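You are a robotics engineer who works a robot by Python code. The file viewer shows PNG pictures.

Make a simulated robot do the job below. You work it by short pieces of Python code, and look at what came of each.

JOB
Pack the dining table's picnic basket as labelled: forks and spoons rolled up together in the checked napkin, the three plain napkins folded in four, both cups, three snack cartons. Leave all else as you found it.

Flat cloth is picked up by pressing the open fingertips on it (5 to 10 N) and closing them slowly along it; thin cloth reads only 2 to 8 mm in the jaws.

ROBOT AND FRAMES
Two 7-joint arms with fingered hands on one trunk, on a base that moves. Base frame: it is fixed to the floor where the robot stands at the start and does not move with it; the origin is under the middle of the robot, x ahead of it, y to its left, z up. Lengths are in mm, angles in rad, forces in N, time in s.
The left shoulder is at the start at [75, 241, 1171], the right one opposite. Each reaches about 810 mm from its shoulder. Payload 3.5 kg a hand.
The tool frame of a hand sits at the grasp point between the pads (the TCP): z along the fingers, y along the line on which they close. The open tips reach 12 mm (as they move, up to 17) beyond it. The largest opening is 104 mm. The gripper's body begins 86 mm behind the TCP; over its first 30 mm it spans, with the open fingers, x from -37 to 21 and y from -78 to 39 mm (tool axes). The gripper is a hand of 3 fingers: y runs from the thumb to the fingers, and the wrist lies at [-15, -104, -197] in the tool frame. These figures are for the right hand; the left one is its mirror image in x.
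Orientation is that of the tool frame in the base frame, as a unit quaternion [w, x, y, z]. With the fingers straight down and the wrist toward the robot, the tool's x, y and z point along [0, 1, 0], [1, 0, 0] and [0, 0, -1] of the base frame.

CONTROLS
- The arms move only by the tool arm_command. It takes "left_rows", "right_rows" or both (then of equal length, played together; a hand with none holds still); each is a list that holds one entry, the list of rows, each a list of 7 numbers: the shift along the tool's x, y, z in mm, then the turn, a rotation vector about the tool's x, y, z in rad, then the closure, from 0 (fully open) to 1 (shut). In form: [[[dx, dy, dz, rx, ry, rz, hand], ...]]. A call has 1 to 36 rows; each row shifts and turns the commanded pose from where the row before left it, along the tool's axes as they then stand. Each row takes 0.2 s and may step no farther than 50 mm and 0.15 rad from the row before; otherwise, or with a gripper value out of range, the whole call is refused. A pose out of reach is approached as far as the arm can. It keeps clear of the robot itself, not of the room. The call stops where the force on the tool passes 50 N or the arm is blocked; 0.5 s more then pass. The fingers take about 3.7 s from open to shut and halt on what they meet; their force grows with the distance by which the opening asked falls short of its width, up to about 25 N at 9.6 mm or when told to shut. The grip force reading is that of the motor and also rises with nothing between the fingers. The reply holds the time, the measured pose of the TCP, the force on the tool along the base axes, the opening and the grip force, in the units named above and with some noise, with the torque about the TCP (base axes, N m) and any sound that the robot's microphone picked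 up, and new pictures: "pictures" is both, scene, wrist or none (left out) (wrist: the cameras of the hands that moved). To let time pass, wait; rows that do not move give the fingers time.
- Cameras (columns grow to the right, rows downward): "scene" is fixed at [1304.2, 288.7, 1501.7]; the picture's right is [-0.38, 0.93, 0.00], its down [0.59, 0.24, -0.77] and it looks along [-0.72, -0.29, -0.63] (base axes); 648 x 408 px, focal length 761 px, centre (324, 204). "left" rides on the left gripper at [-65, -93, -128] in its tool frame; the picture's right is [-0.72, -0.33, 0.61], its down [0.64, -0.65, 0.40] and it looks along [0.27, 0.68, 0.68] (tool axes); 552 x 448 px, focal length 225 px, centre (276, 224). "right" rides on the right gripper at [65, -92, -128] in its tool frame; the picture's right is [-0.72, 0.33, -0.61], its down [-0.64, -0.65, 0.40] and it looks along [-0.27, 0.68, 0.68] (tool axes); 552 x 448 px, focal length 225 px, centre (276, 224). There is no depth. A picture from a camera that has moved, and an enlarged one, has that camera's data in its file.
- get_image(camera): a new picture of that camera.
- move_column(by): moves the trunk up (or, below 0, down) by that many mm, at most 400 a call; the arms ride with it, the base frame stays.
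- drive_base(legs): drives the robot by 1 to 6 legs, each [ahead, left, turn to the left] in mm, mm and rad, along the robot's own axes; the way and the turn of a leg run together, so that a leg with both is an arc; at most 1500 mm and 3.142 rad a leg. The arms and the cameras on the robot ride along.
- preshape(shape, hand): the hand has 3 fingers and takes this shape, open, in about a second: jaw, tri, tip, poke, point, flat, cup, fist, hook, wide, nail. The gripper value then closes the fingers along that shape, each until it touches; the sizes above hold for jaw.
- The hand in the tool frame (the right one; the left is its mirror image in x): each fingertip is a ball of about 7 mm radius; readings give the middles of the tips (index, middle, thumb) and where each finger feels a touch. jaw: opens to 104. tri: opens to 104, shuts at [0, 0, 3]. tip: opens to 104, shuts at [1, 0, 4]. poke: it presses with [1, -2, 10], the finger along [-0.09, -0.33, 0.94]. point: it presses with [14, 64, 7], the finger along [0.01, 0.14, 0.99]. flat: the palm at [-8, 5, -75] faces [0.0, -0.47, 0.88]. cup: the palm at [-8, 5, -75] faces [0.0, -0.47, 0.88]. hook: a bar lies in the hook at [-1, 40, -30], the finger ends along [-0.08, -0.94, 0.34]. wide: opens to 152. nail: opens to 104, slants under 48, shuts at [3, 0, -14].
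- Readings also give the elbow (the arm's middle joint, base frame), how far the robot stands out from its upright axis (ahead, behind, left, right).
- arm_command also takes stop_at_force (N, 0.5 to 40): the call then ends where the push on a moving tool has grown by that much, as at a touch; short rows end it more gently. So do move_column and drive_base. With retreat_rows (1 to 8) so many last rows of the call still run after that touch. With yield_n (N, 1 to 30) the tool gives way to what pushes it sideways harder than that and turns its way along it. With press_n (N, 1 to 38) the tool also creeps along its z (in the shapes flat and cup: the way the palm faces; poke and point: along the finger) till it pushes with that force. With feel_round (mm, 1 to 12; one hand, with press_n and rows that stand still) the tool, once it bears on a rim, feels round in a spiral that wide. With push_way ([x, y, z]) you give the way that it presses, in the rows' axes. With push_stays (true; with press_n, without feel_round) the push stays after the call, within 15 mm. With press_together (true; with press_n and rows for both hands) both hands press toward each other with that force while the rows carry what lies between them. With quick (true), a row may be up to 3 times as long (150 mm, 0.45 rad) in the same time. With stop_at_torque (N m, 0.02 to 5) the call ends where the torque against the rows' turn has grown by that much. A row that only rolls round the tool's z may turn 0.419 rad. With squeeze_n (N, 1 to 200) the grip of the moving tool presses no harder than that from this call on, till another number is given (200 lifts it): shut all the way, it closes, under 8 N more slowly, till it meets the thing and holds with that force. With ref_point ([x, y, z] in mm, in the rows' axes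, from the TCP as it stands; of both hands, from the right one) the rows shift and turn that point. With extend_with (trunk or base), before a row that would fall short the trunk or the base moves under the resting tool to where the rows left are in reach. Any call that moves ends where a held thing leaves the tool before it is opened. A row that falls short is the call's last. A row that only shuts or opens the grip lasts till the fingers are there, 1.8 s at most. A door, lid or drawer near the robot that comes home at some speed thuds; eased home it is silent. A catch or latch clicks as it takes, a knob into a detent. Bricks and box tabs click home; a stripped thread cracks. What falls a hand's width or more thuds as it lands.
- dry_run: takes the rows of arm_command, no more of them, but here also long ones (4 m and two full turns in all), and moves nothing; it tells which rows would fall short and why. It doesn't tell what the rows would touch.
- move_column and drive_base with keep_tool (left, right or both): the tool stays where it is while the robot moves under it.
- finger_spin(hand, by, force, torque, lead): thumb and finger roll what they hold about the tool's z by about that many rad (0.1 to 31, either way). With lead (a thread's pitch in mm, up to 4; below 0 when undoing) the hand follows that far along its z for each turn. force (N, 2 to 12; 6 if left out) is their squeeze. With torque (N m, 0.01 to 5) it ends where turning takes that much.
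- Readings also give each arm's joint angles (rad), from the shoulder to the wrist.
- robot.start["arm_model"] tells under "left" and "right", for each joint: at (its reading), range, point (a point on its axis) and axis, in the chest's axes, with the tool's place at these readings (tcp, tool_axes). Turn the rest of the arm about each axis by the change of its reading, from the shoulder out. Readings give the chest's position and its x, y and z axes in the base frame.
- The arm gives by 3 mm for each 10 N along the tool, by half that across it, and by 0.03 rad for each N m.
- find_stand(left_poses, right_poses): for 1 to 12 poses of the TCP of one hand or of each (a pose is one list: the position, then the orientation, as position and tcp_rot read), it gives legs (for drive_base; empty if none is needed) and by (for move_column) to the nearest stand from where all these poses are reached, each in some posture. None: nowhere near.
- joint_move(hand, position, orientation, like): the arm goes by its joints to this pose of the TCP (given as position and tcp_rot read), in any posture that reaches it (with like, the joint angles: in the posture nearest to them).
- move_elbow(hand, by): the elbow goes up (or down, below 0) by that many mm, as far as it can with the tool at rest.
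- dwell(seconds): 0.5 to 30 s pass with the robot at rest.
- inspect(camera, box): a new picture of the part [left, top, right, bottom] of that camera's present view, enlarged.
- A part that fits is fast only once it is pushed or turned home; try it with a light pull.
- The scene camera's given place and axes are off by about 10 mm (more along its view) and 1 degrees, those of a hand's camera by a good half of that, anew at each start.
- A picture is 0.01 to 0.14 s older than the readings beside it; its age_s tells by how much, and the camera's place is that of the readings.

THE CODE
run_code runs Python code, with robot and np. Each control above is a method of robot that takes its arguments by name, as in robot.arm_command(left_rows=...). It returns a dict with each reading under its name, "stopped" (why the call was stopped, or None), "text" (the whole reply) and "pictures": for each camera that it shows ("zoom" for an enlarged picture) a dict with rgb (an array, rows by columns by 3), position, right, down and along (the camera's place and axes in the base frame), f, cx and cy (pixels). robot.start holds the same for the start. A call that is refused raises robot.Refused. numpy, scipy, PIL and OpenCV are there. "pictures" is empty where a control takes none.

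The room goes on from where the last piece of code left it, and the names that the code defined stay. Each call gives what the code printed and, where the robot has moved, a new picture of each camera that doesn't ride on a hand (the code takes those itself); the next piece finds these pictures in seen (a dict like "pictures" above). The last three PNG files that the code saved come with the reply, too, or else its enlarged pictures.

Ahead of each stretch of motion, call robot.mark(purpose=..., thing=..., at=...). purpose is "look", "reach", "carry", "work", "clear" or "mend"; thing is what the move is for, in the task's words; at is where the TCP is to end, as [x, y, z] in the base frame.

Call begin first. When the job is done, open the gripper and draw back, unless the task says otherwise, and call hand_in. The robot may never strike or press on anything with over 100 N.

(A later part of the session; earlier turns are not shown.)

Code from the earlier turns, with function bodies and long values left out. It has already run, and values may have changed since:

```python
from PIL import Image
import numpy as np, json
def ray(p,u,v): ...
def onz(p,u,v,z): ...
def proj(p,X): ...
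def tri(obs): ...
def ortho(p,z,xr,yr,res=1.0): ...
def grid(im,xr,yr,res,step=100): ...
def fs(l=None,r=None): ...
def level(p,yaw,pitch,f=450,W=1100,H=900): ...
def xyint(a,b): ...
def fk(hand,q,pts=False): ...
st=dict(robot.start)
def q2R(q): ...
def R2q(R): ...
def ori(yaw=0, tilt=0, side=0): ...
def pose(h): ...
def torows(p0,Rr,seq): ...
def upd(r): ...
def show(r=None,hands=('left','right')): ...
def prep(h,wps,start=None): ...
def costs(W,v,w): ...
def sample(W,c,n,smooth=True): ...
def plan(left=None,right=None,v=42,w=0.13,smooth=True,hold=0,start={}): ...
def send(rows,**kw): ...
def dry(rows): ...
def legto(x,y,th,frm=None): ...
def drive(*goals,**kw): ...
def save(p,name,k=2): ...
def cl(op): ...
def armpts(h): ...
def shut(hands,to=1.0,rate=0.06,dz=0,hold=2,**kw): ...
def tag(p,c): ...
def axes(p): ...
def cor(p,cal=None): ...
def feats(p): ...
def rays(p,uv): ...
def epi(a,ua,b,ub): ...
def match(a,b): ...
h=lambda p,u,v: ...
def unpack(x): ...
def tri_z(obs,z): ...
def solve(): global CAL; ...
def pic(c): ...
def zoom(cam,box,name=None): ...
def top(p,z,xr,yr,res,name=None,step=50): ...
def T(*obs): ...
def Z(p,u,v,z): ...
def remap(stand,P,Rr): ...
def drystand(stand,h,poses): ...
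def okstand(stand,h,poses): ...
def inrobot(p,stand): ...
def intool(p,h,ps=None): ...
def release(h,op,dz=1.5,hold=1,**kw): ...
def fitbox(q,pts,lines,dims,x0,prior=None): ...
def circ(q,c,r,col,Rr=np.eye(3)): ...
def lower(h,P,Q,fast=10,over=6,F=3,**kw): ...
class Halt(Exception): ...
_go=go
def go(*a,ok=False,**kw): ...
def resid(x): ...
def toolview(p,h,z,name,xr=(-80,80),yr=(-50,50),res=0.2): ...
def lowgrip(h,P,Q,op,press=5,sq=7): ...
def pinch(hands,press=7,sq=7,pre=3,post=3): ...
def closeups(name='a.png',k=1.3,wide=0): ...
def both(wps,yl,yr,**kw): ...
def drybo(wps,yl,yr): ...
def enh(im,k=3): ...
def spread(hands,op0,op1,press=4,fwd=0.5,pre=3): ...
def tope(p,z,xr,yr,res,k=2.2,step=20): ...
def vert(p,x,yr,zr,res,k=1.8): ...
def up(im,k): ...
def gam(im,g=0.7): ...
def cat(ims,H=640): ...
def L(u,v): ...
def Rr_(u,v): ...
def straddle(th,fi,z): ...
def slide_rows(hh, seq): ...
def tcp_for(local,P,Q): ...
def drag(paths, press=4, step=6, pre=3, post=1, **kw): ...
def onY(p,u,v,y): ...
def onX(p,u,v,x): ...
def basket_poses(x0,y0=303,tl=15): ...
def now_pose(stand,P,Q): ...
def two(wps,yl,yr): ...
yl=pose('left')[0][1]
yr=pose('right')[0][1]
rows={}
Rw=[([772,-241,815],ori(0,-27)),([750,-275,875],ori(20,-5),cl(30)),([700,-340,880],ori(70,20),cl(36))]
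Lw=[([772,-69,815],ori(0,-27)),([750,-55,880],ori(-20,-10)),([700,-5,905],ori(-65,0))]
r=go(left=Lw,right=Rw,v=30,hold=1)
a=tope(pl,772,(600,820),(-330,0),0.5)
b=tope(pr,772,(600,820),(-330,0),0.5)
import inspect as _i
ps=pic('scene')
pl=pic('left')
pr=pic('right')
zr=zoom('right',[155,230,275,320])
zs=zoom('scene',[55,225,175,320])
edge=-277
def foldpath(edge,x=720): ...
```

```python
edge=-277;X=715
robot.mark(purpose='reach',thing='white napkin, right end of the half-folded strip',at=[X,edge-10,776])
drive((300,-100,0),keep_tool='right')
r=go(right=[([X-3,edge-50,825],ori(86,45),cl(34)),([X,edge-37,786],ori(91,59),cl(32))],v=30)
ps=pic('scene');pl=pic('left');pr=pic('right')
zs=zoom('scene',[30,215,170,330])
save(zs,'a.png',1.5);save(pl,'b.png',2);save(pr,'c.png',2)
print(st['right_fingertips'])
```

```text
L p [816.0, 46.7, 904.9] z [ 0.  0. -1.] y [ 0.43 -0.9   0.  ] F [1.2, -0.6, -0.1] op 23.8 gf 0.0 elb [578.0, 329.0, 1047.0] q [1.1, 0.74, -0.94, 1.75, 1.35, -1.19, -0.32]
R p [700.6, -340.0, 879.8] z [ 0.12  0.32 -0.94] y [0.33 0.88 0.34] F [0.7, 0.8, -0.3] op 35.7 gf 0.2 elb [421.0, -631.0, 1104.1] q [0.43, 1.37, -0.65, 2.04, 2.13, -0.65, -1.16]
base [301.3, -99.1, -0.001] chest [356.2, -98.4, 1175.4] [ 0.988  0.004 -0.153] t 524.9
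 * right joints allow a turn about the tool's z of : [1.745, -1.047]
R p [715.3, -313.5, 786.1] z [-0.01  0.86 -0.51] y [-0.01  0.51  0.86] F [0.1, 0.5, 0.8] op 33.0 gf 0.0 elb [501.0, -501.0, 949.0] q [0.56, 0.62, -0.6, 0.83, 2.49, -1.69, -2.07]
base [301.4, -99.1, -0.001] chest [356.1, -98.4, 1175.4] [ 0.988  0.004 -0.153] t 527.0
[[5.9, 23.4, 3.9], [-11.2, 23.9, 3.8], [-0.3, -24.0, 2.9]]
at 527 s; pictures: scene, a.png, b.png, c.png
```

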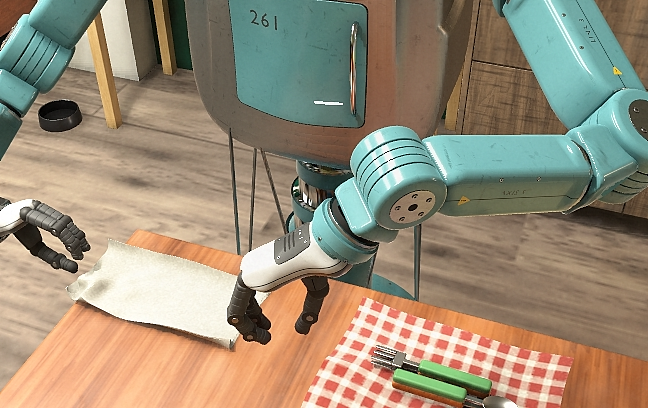

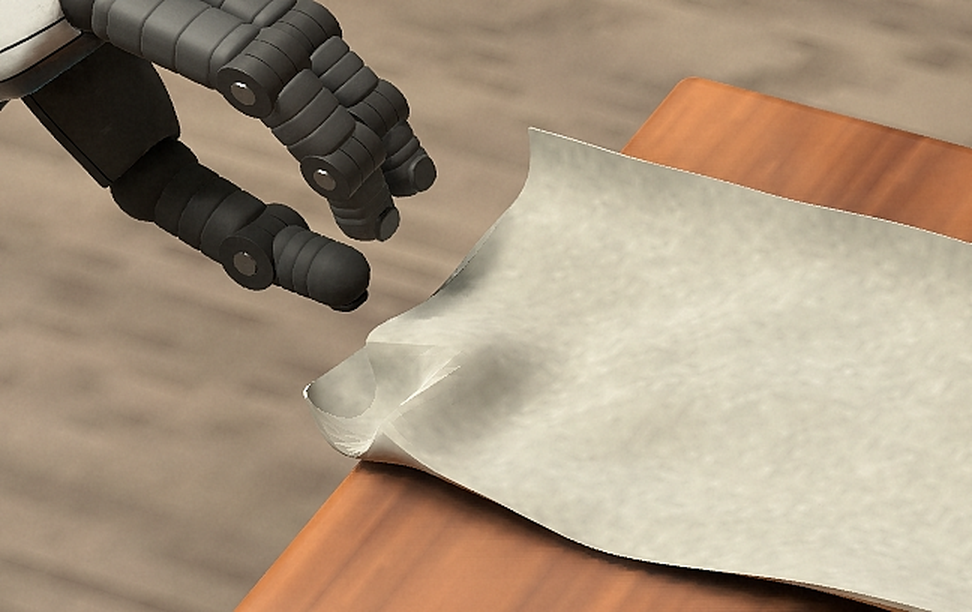

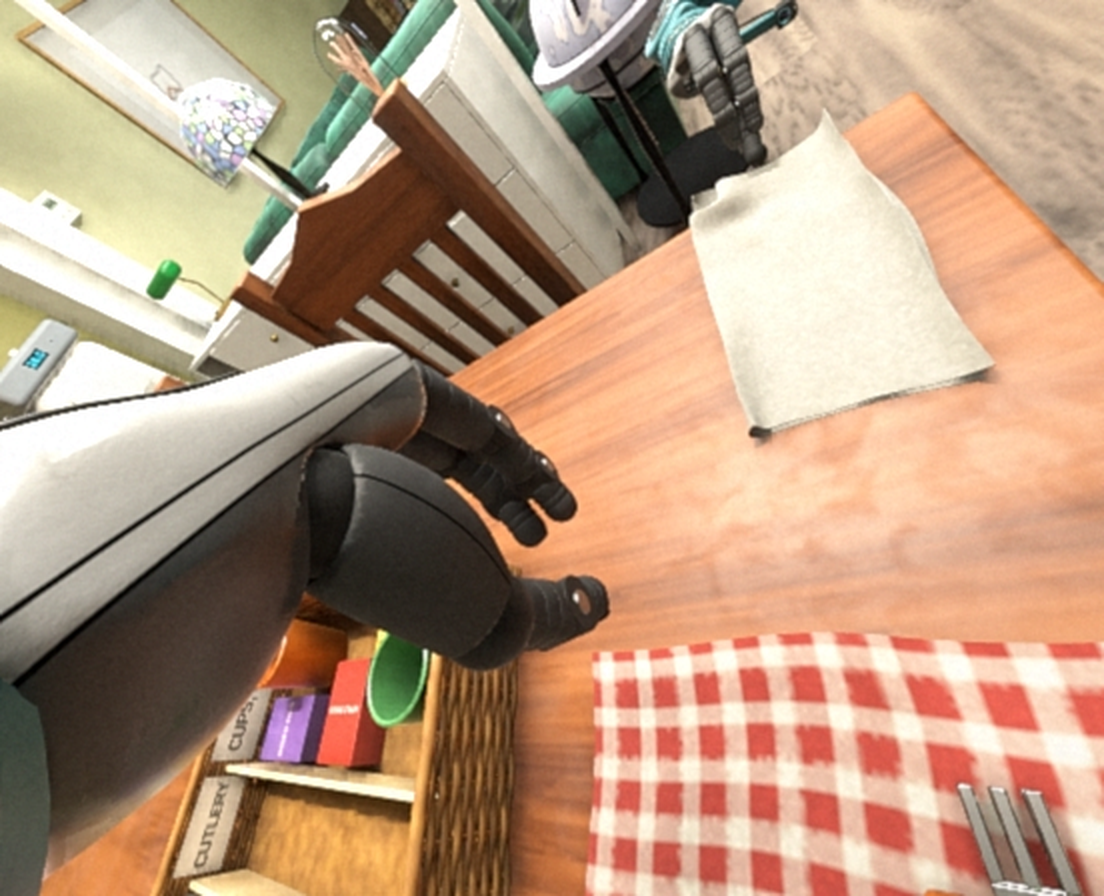

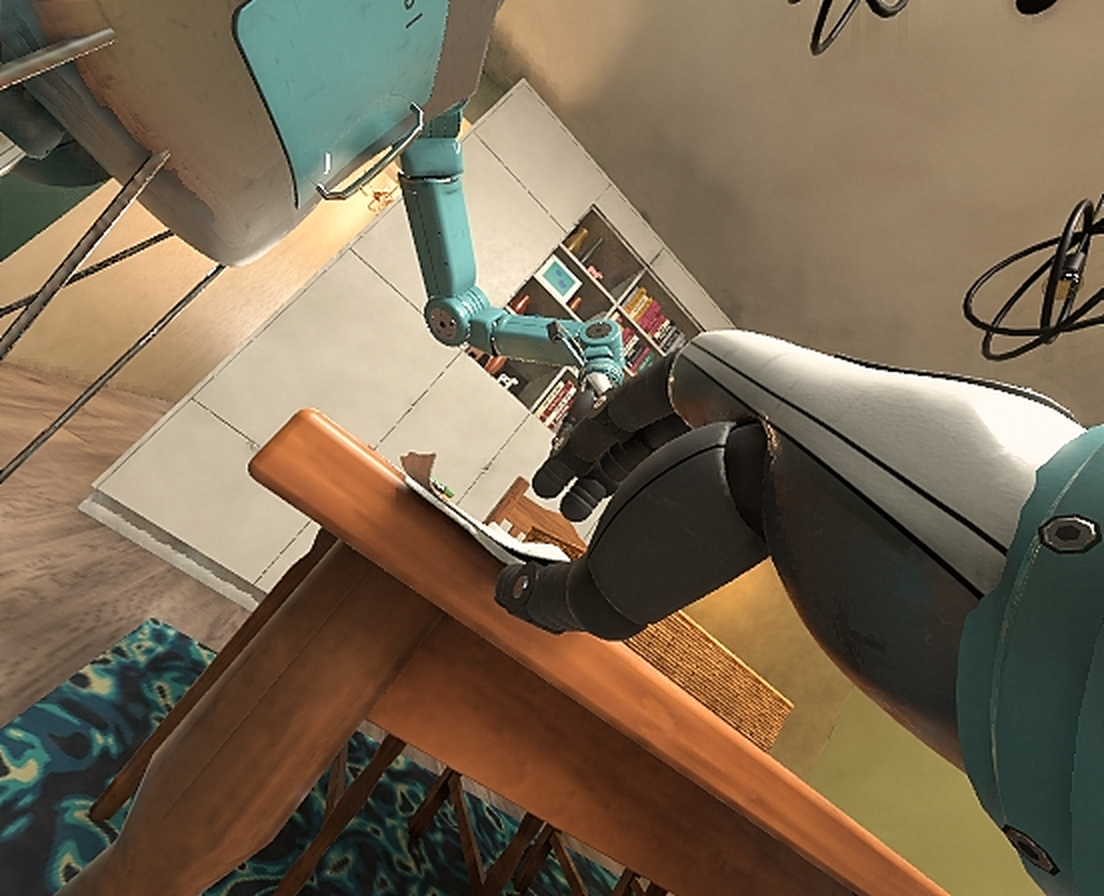

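```python
zr2=zoom('right',[190,210,310,310]);save(zr2,'a.png',2)
# grid on the plane y=-295
def proj(p,P):
    p=cor(p);d=np.array(P,float)-p['position'];zc=d@np.array(p['along'])
    return np.array([p['cx']+p['f']*(d@np.array(p['right']))/zc,p['cy']+p['f']*(d@np.array(p['down']))/zc])
import cv2
def ovl(p,k,lines):
    im=np.ascontiguousarray(up(p['rgb'],k))
    for A,B,c in lines:
        a=(proj(p,A)+.0)*k;b=(proj(p,B)+.0)*k
        cv2.line(im,tuple(int(round(x)) for x in a),tuple(int(round(x)) for x in b),c,1,cv2.LINE_AA)
    return im
L=[([650,-295,z],[790,-295,z],(255,0,0) if z==770 else (0,255,255)) for z in (760,770,780,790)]+[([x,-295,760],[x,-295,790],(255,255,0)) for x in (660,680,700,720,740,760)]
Image.fromarray(ovl(zr2,2,L)).save('b.png')
print(cor(zr2)['position'])
```

```text
[ 655.58386014 -477.92135543  771.12723474]
at 527 s; pictures: a.png, b.png
```

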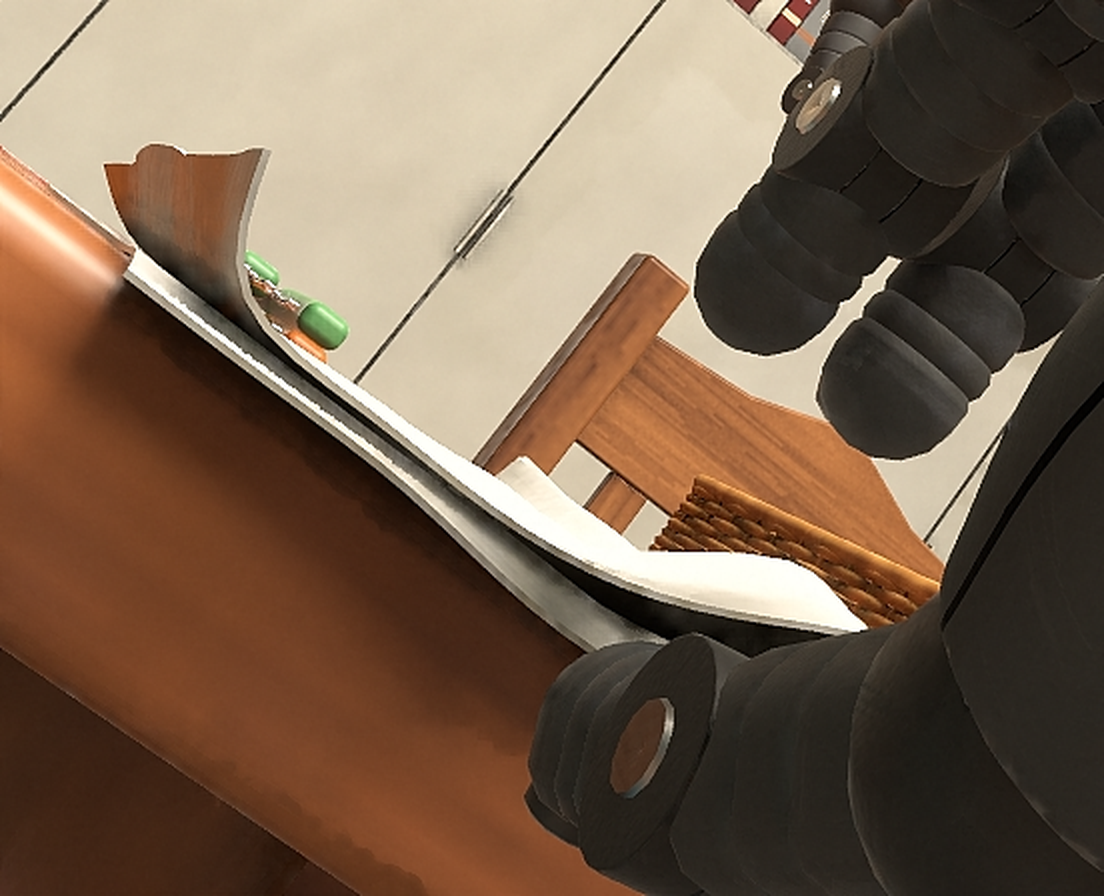

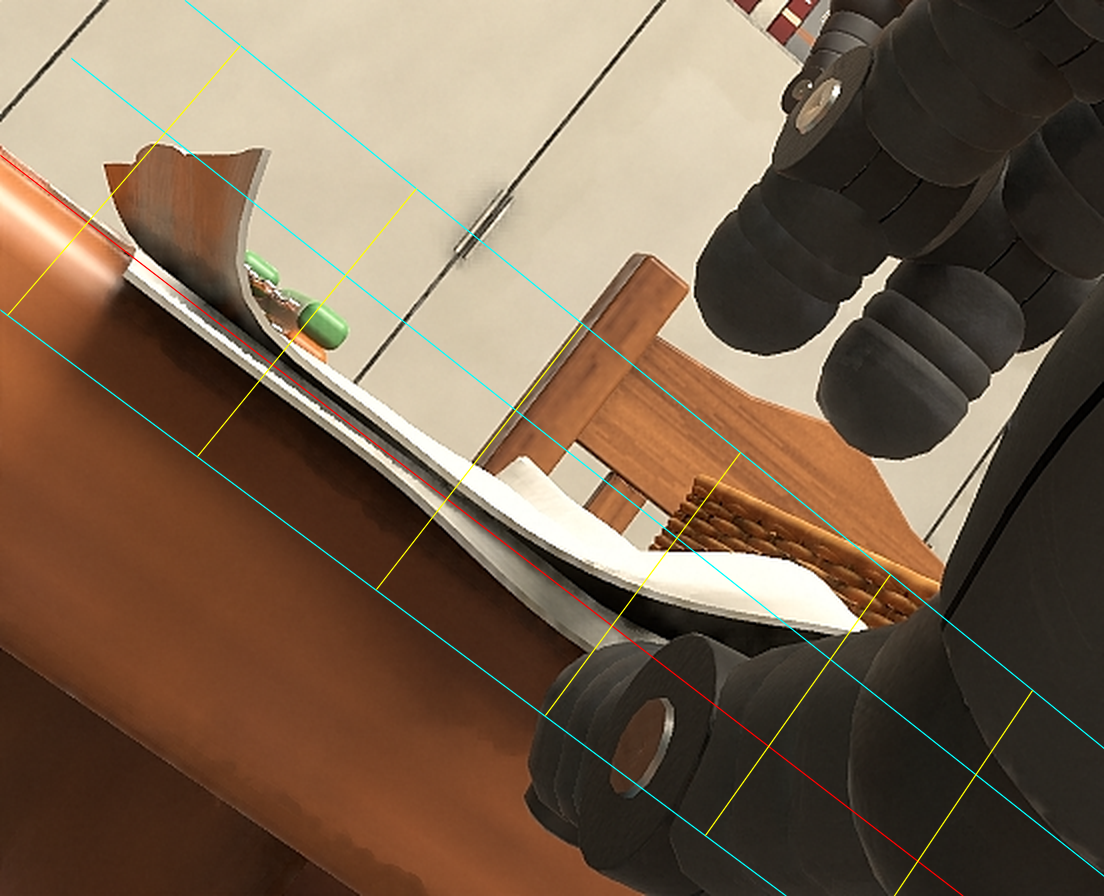

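```python
r=go(right=[([X,edge-20,776],ori(91,59),cl(30)),([X,edge-10,775.5],ori(91,59),cl(24))],v=9,stop_at_force=5)
zr2=zoom('right',[190,210,310,310]);zs=zoom('scene',[45,225,165,320])
save(zr2,'a.png',1.6);save(zs,'b.png',1.5)
```

```text
* right joints allow a turn about the tool's z of : [1.92, -1.047]
R p [715.1, -287.2, 776.1] z [-0.01  0.86 -0.52] y [-0.01  0.52  0.86] F [0.3, 0.2, 0.2] op 25.2 gf 1.3 elb [500.0, -490.0, 940.0] q [0.55, 0.58, -0.6, 0.86, 2.47, -1.63, -2.07]
base [301.4, -99.1, -0.001] chest [356.0, -98.4, 1175.4] [ 0.988  0.004 -0.153] t 528.9
at 529 s; pictures: scene, a.png, b.png
```

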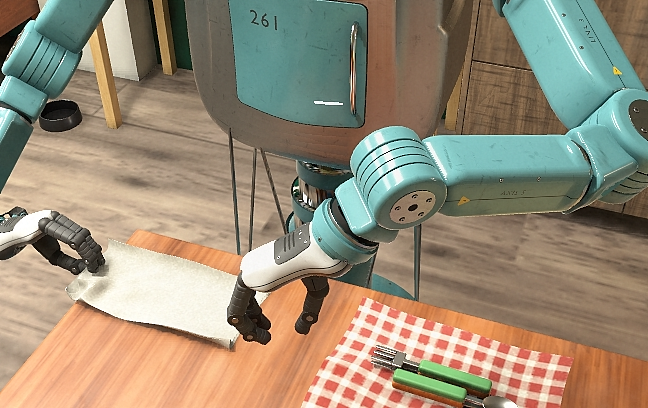

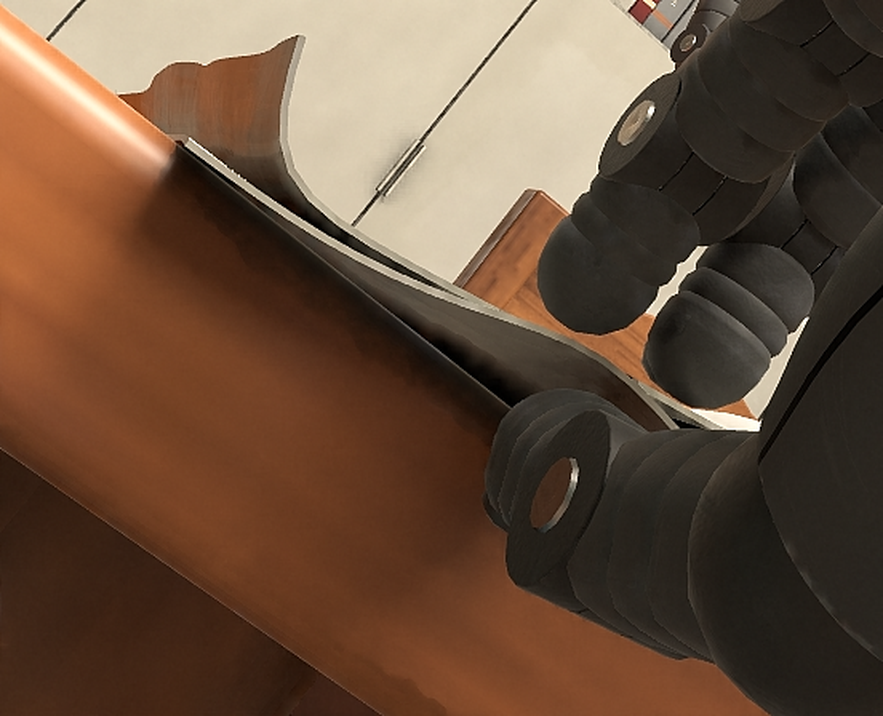

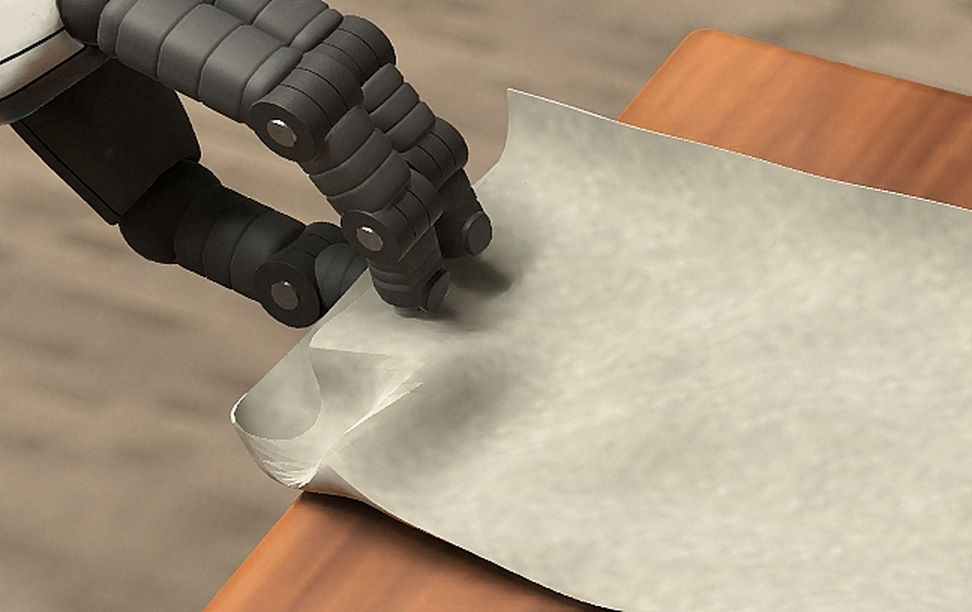

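```python
r=send({'right':[[0,0,0,0,0,0,1.0]]*2},squeeze_n=12);show(r,['right'])
if 0.8<st['right_opening']<9:
    robot.mark(purpose='work',thing='white napkin, second fold',at=[X,edge+92,791])
    r=go(right=[([X,edge-34,805],ori(91,52)),([X,edge-73,858],ori(91,36)),([X,edge-92,876],ori(91,33))],v=18)
ps=pic('scene');pl=pic('left')
zs=zoom('scene',[0,150,260,380]);zl=zoom('left',[300,20,500,200])
save(zs,'a.png',1.5);save(zl,'b.png',1.5)
Image.fromarray(tope(ps,772,(620,830),(-330,-20),0.4)).save('c.png')
```

```text
* left_mean force : [1.23, -0.57, -0.19]
 * right_mean force : [0.41, 0.5, 2.23]
 * right joints allow a turn about the tool's z of : [1.92, -1.047]
R p [715.5, -287.5, 777.6] z [-0.01  0.86 -0.51] y [-0.01  0.51  0.86] F [1.1, 0.9, 5.1] op 0.0 gf 12.1 elb [500.0, -490.0, 941.0] q [0.55, 0.58, -0.6, 0.86, 2.47, -1.64, -2.07]
base [301.4, -99.1, -0.001] chest [355.9, -98.2, 1175.5] [ 0.988  0.004 -0.153] t 531.5
Traceback (most recent call last):
  File "code190", line 8, in <module>
    Image.fromarray(tope(ps,772,(620,830),(-330,-20),0.4)).save('c.png')
                    ~~~~^^^^^^^^^^^^^^^^^^^^^^^^^^^^^^^^^
  File "code92", line 4, in tope
    def tope(p,z,xr,yr,res,k=2.2,step=20): return grid(enh(ortho(cor(p),z,xr,yr,res),k),xr,yr,res,step)
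                                                           ~~~~~^^^^^^^^^^^^^^^^^^^^
  File "code3", line 35, in ortho
    uv[a<=1]=-1000
    ~~^^^^^^
IndexError: boolean index did not match indexed array along axis 0; size of axis is 2 but size of corresponding boolean axis is 525
at 532 s; pictures: scene, a.png, b.png
```

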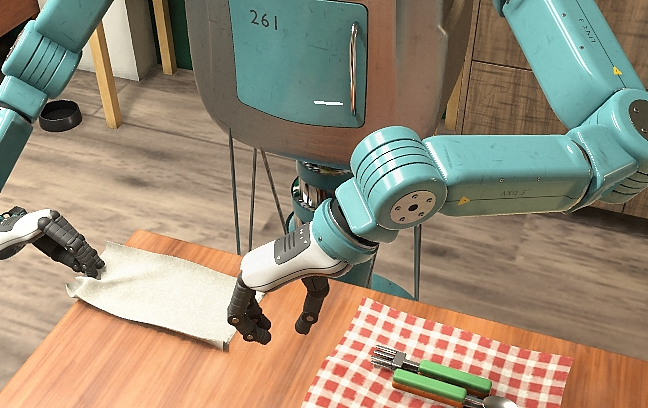

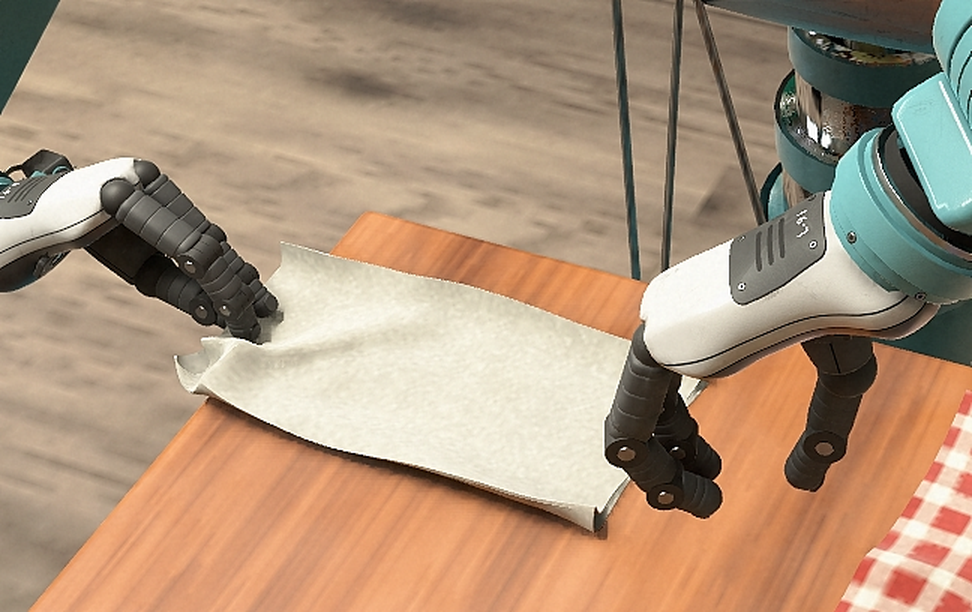

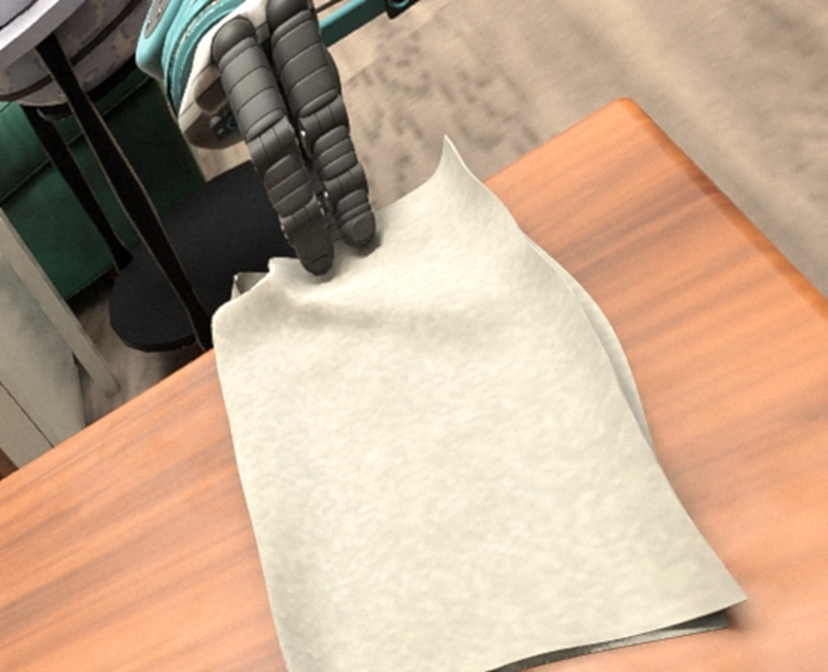

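```python
import linecache
src=''.join(linecache.getlines('code3'))
i=src.find('def proj');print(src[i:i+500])
myproj=proj
zr2=zoom('right',[200,215,330,320]);save(zr2,'a.png',1.8)
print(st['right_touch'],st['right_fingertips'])
```

```text
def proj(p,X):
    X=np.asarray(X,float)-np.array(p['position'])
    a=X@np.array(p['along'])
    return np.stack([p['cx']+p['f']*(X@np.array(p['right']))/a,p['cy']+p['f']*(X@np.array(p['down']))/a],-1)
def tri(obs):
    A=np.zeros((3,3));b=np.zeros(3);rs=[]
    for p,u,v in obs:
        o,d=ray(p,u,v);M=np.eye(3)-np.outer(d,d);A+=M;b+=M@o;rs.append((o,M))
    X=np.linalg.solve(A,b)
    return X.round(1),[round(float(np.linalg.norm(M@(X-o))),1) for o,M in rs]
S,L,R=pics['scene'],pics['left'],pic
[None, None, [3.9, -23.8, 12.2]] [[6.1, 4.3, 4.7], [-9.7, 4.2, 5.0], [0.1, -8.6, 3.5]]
at 532 s; pictures: a.png
```

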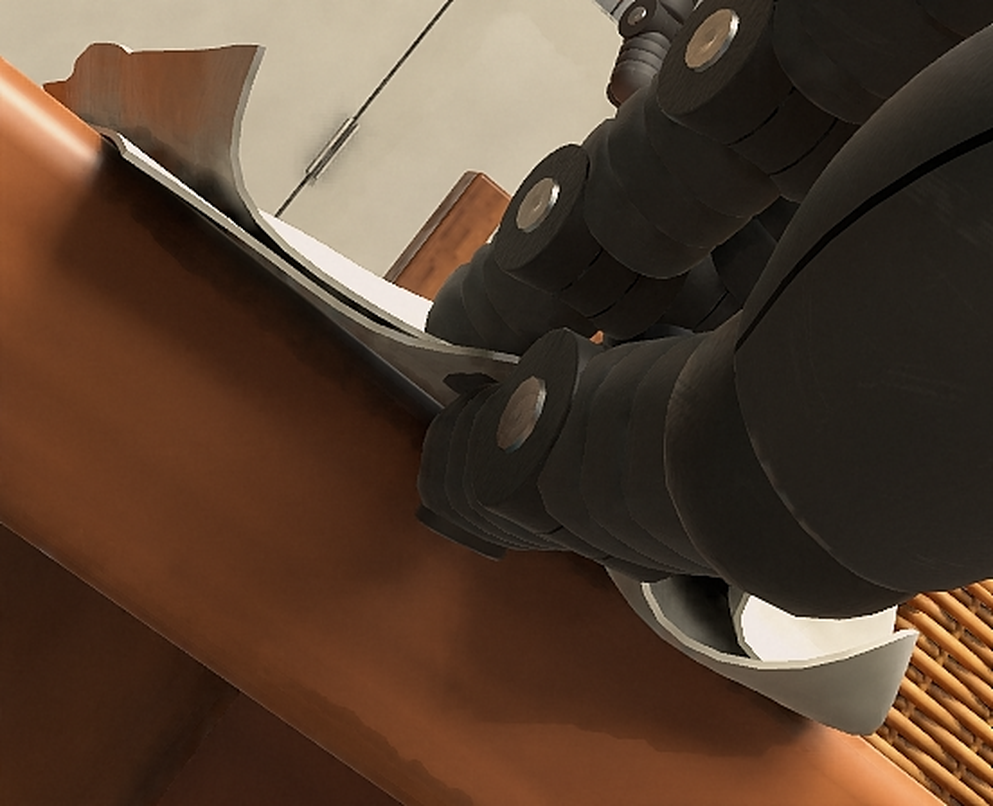

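```python
def proj(p,X):
    X=np.asarray(X,float)-np.array(p['position'])
    a=X@np.array(p['along'])
    return np.stack([p['cx']+p['f']*(X@np.array(p['right']))/a,p['cy']+p['f']*(X@np.array(p['down']))/a],-1)
def ovl(p,k,lines):
    im=np.ascontiguousarray(up(p['rgb'],k))
    for A,B,c in lines:
        a=proj(cor(p),A)*k;b=proj(cor(p),B)*k
        cv2.line(im,tuple(int(round(x)) for x in a),tuple(int(round(x)) for x in b),c,1,cv2.LINE_AA)
    return im
robot.mark(purpose='work',thing='white napkin, second fold',at=[X,edge+92,791])
r=go(right=[([X,edge-34,805],ori(91,52)),([X,edge-70,856],ori(91,37)),([X,edge-87,873],ori(91,33))],v=18)
ps=pic('scene');pl=pic('left')
zs=zoom('scene',[0,150,260,380]);zl=zoom('left',[300,20,500,200])
save(zs,'a.png',1.5);save(zl,'b.png',1.5)
Image.fromarray(tope(ps,772,(620,830),(-330,-20),0.4)).save('c.png')
```

```text
* right joints allow a turn about the tool's z of : [1.047, -1.92]
R p [714.7, -363.6, 871.3] z [-0.01  0.54 -0.84] y [-0.01  0.84  0.54] F [0.5, 1.0, 0.1] op 0.0 gf 12.1 elb [462.0, -597.0, 1038.0] q [0.56, 1.08, -0.61, 1.52, 2.38, -1.31, -1.65]
base [301.4, -99.1, -0.001] chest [356.1, -98.4, 1175.2] [ 0.988  0.004 -0.153] t 533.9
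at 534 s; pictures: scene, a.png, b.png, c.png
```

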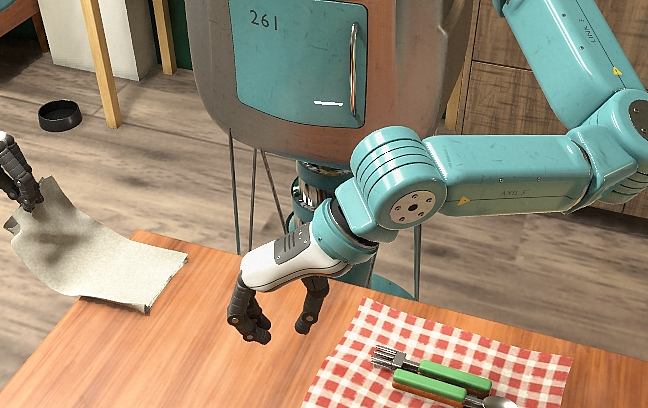

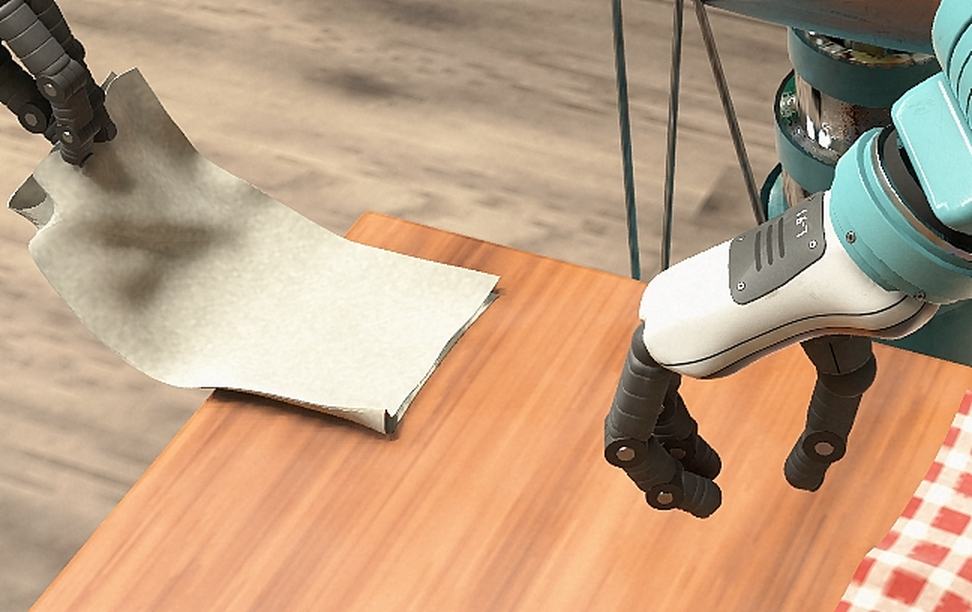

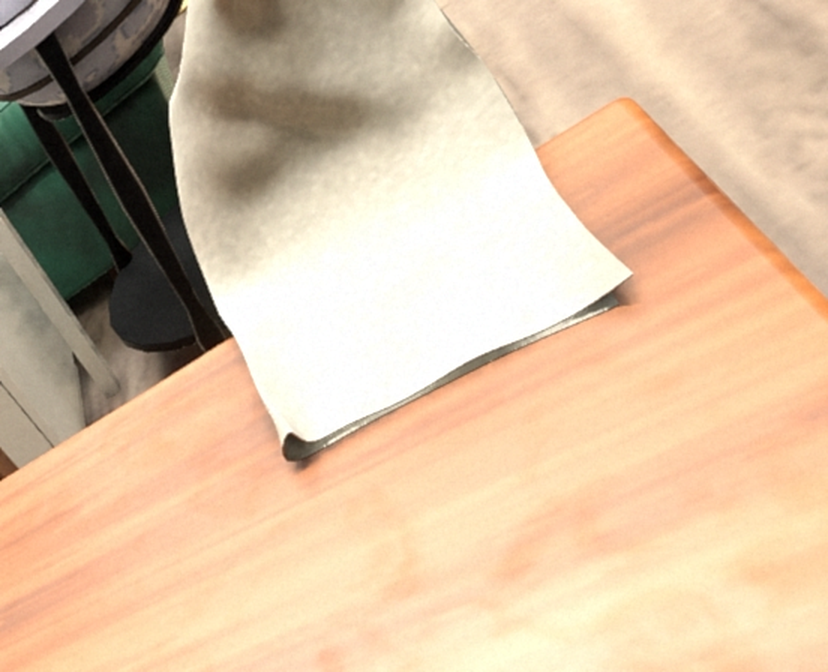

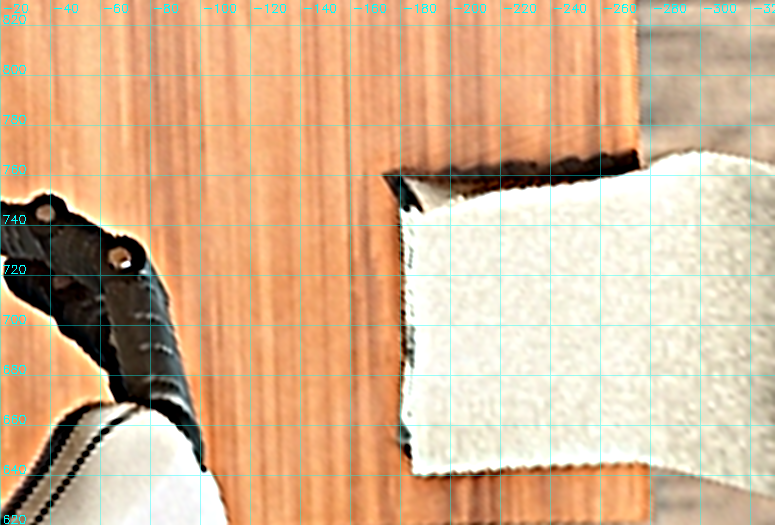

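```python
print('lower end',Z(zl,620/1.5,305/1.5,771),Z(zl,295/1.5,460/1.5,771),'top corner',T((zl,632/1.5,274/1.5),(zs,500/1.5,277/1.5)))
print('scene',Z(zs,499/1.5,292/1.5,771),Z(zs,390/1.5,434/1.5,771))
zl2=zoom('left',[270,0,470,130]);pr=pic('right');zr2=zoom('right',[130,170,380,400])
save(zl2,'a.png',1.6);save(zr2,'b.png',1.6)
```

```text
lower end [ 648.  -178.9  771. ] [ 754.9 -181.8  771. ] top corner (array([ 642.9, -184. ,  775.4]), [0.7, 0.7])
scene [ 649.9 -180.9  771. ] [ 756.8 -179.8  771. ]
at 538 s; pictures: a.png, b.png
```

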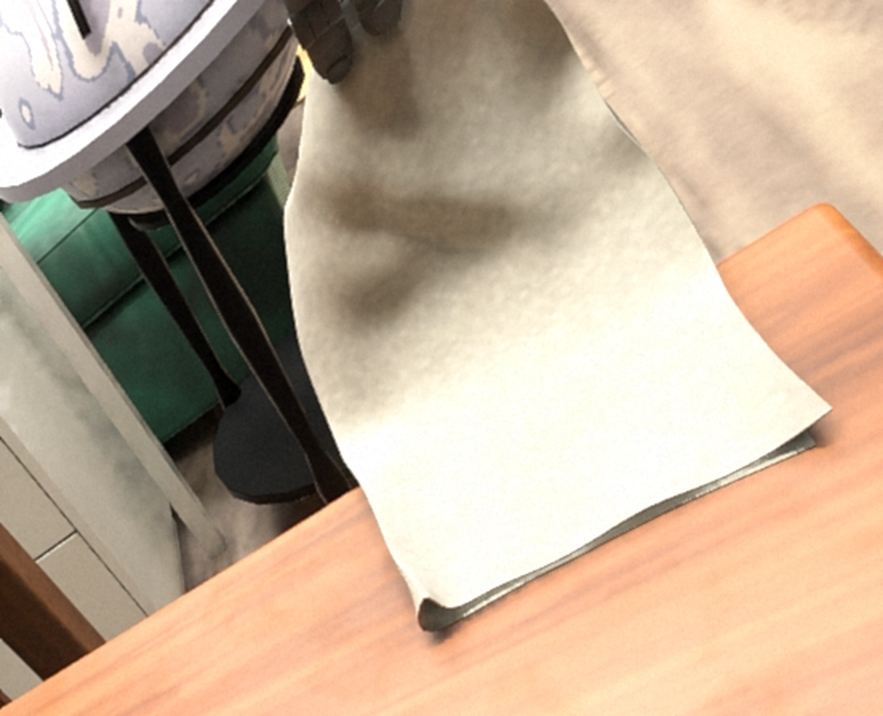

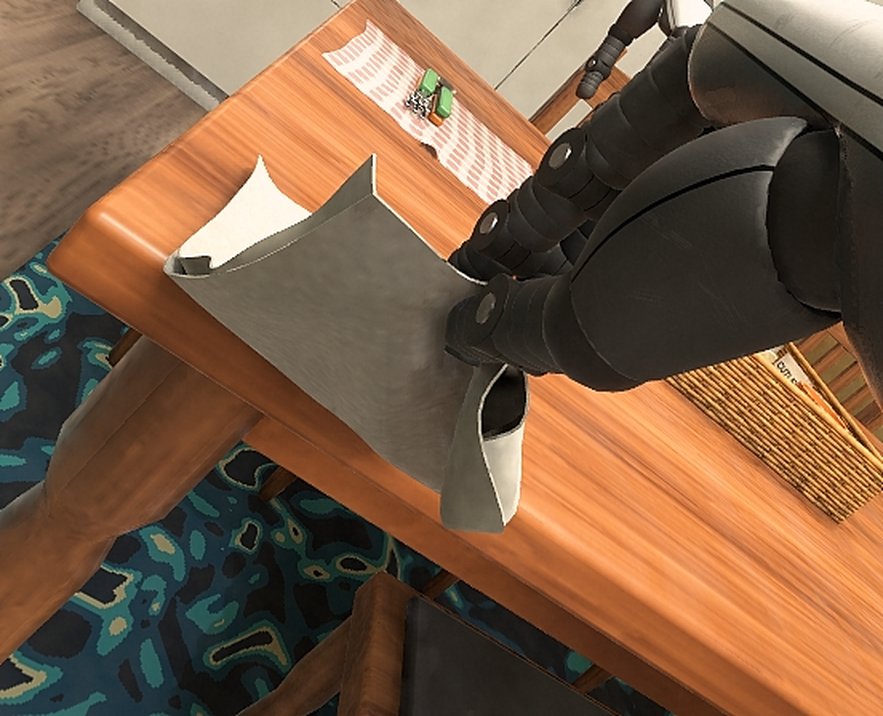

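```python
wps=[(712,-62,893,25),(708,-22,900,10),(705,17,884,-10),(703,47,855,-24),(702,66,826,-30),(702,80,805,-34)]
r=go(right=[([x,edge+dy,z],ori(91,t)) for x,dy,z,t in wps],v=20)
ps=pic('scene');pl=pic('left');pr=pic('right')
zs=zoom('scene',[40,180,240,380]);zl=zoom('left',[290,0,490,170]);zr2=zoom('right',[130,170,380,400])
save(zs,'a.png',1.5);save(zl,'b.png',1.5);save(zr2,'c.png',1.5)
```

```text
* right joints allow a turn about the tool's z of : [1.396, -2.269]
R p [701.2, -197.2, 805.3] z [ 0.01 -0.56 -0.83] y [-0.02  0.83 -0.56] F [-0.2, -1.4, 0.1] op 0.0 gf 11.9 elb [619.0, -435.0, 1017.0] q [1.13, 0.42, -1.34, 1.8, 1.06, -1.61, -0.29]
base [301.4, -99.1, -0.001] chest [356.2, -98.4, 1175.0] [ 0.988  0.004 -0.154] t 541.2
at 541 s; pictures: scene, a.png, b.png, c.png
```

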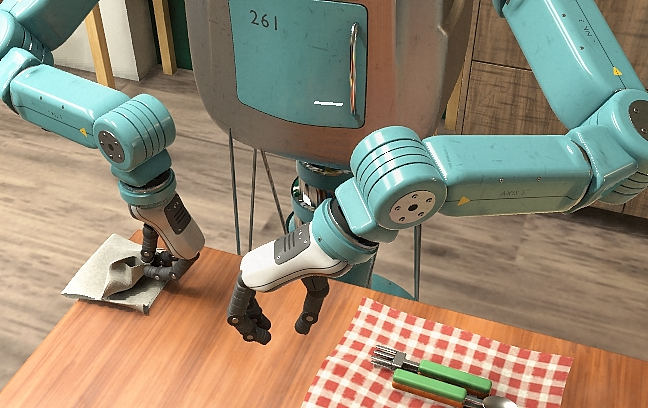

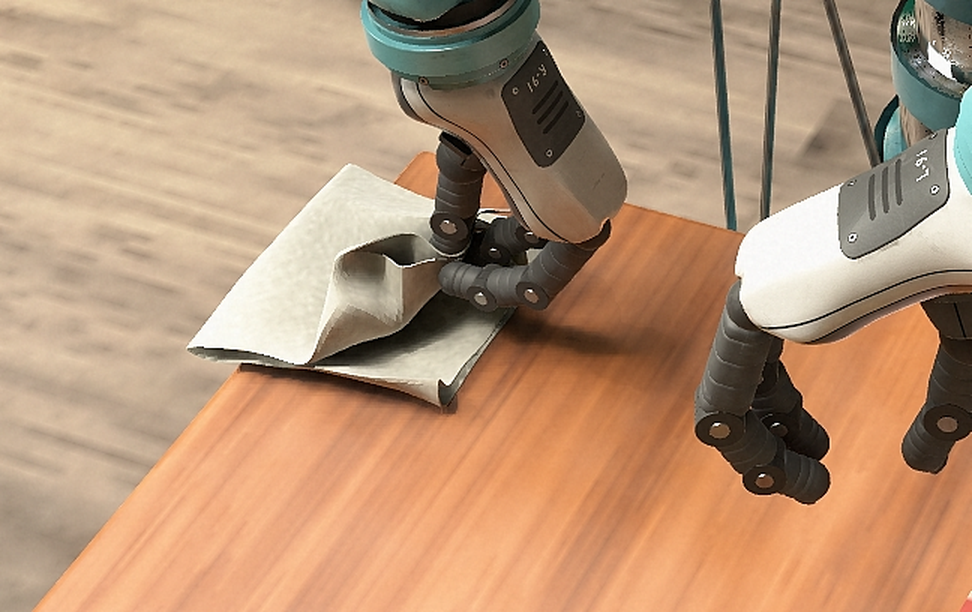

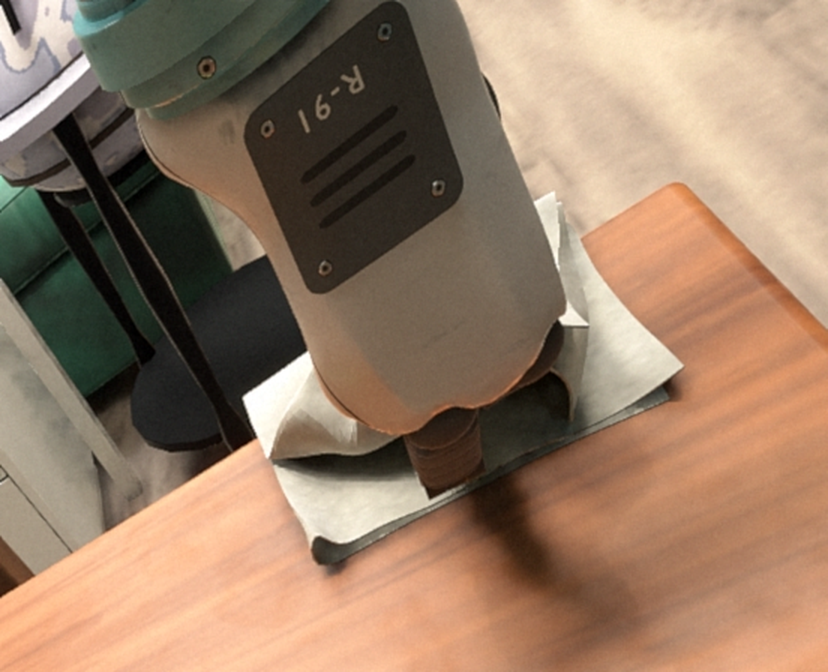

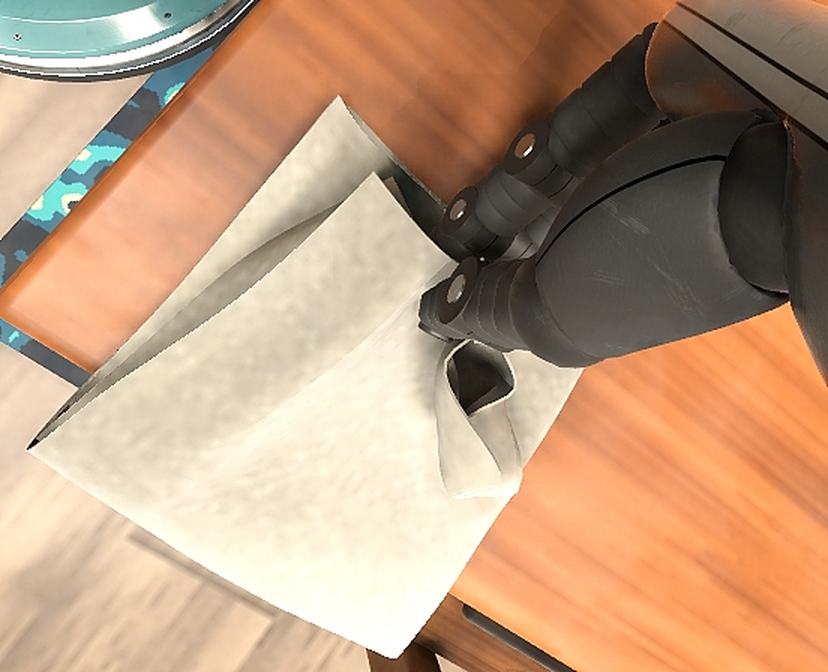

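```python
k=1.5
print('spine far',T((zs,188/k,350/k),(zr2,398/k,658/k),(zl,243/k,397/k)))
print('spine near',T((zs,350/k,165/k),(zr2,30/k,448/k),(zl,555/k,192/k)))
print('kink',T((zs,310/k,365/k),(zr2,520/k,490/k),(zl,272/k,458/k)))
print('corner',T((zs,336/k,262/k),(zr2,448/k,495/k)))
print('near top corner',T((zr2,373/k,172/k),(zl,588/k,325/k)))
z1=zoom('scene',[85,235,165,315]);z2=zoom('right',[240,250,320,340])
save(z1,'a.png',1.5);save(z2,'b.png',1.5)
```

```text
spine far (array([ 771.7, -297.7,  777.3]), [2.0, 1.9, 3.3])
spine near (array([ 647.9, -298.7,  779.9]), [1.3, 1.9, 2.9])
kink (array([ 765.7, -236.7,  786. ]), [2.9, 2.6, 4.1])
corner (array([ 733.4, -242.3,  812.2]), [0.3, 0.3])
near top corner (array([ 664.5, -191.2,  804.5]), [1.8, 1.8])
at 541 s; pictures: a.png, b.png
```

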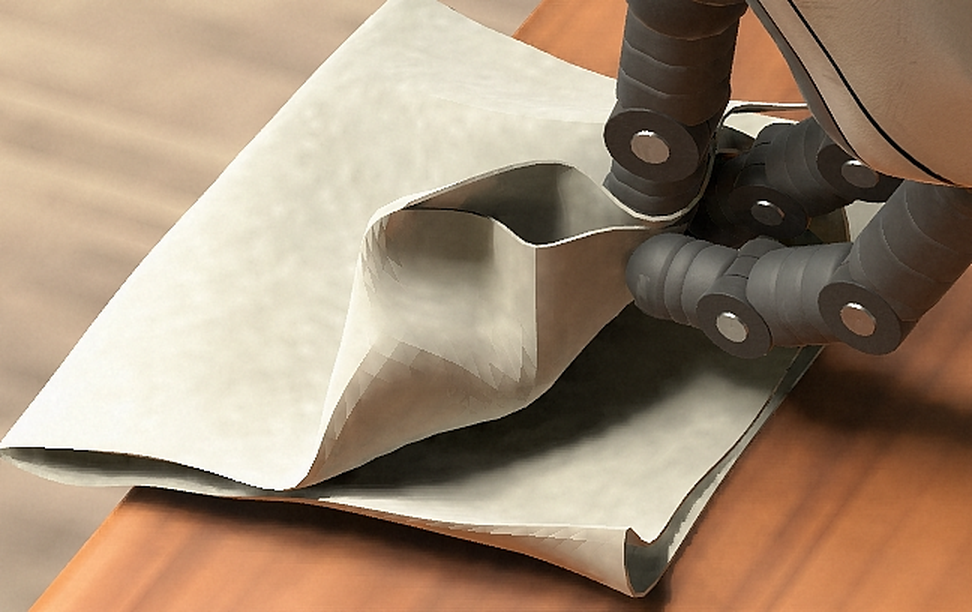

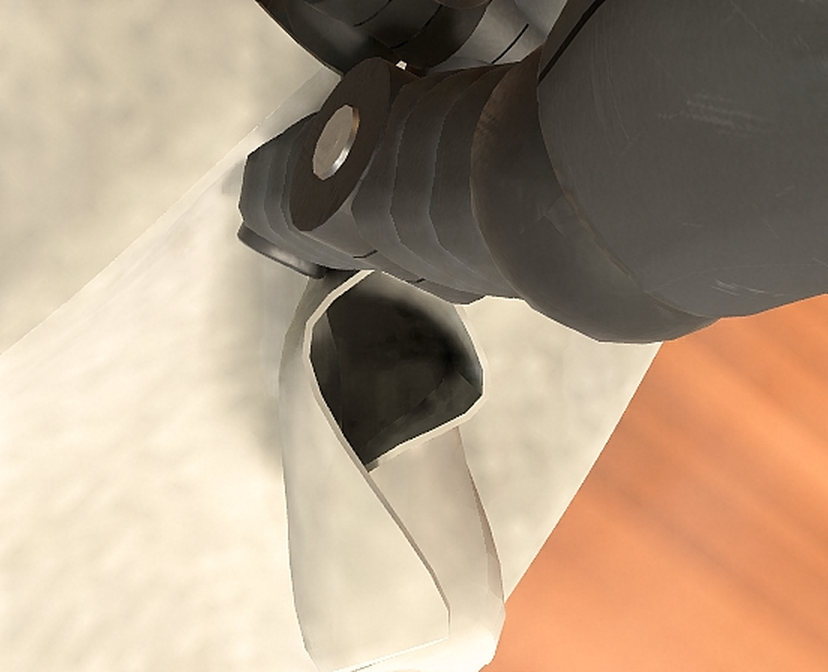

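```python
r=go(right=[([703,-187,792],ori(93,-37))],v=8,stop_at_force=4)
robot.mark(purpose='clear',thing='white napkin',at=[703,-165,810])
release('right',24,dz=6,hold=1)
ps=pic('scene');pl=pic('left');pr=pic('right')
zs=zoom('scene',[50,215,190,330]);zr2=zoom('right',[130,170,380,400])
save(zs,'a.png',1.5);save(zr2,'c.png',1.5)
```

```text
* right joints allow a turn about the tool's z of : [1.396, -1.92]
R p [702.8, -186.6, 791.7] z [ 0.03 -0.6  -0.8 ] y [-0.04  0.8  -0.6 ] F [-0.2, -1.2, -0.6] op 0.0 gf 11.4 elb [623.0, -415.0, 1013.0] q [1.13, 0.35, -1.38, 1.74, 1.02, -1.62, -0.3]
base [301.4, -99.1, -0.001] chest [356.2, -98.4, 1175.0] [ 0.988  0.004 -0.154] t 542.6
 * right joints allow a turn about the tool's z of : [1.222, -1.92]
R p [702.6, -186.5, 797.8] z [ 0.03 -0.6  -0.8 ] y [-0.04  0.8  -0.6 ] F [-0.5, -1.3, -1.3] op 22.4 gf 0.1 elb [624.0, -416.0, 1015.0] q [1.14, 0.35, -1.38, 1.75, 1.03, -1.63, -0.29]
base [301.4, -99.1, -0.001] chest [356.2, -98.4, 1175.0] [ 0.988  0.004 -0.154] t 543.5
at 544 s; pictures: scene, a.png, c.png
```

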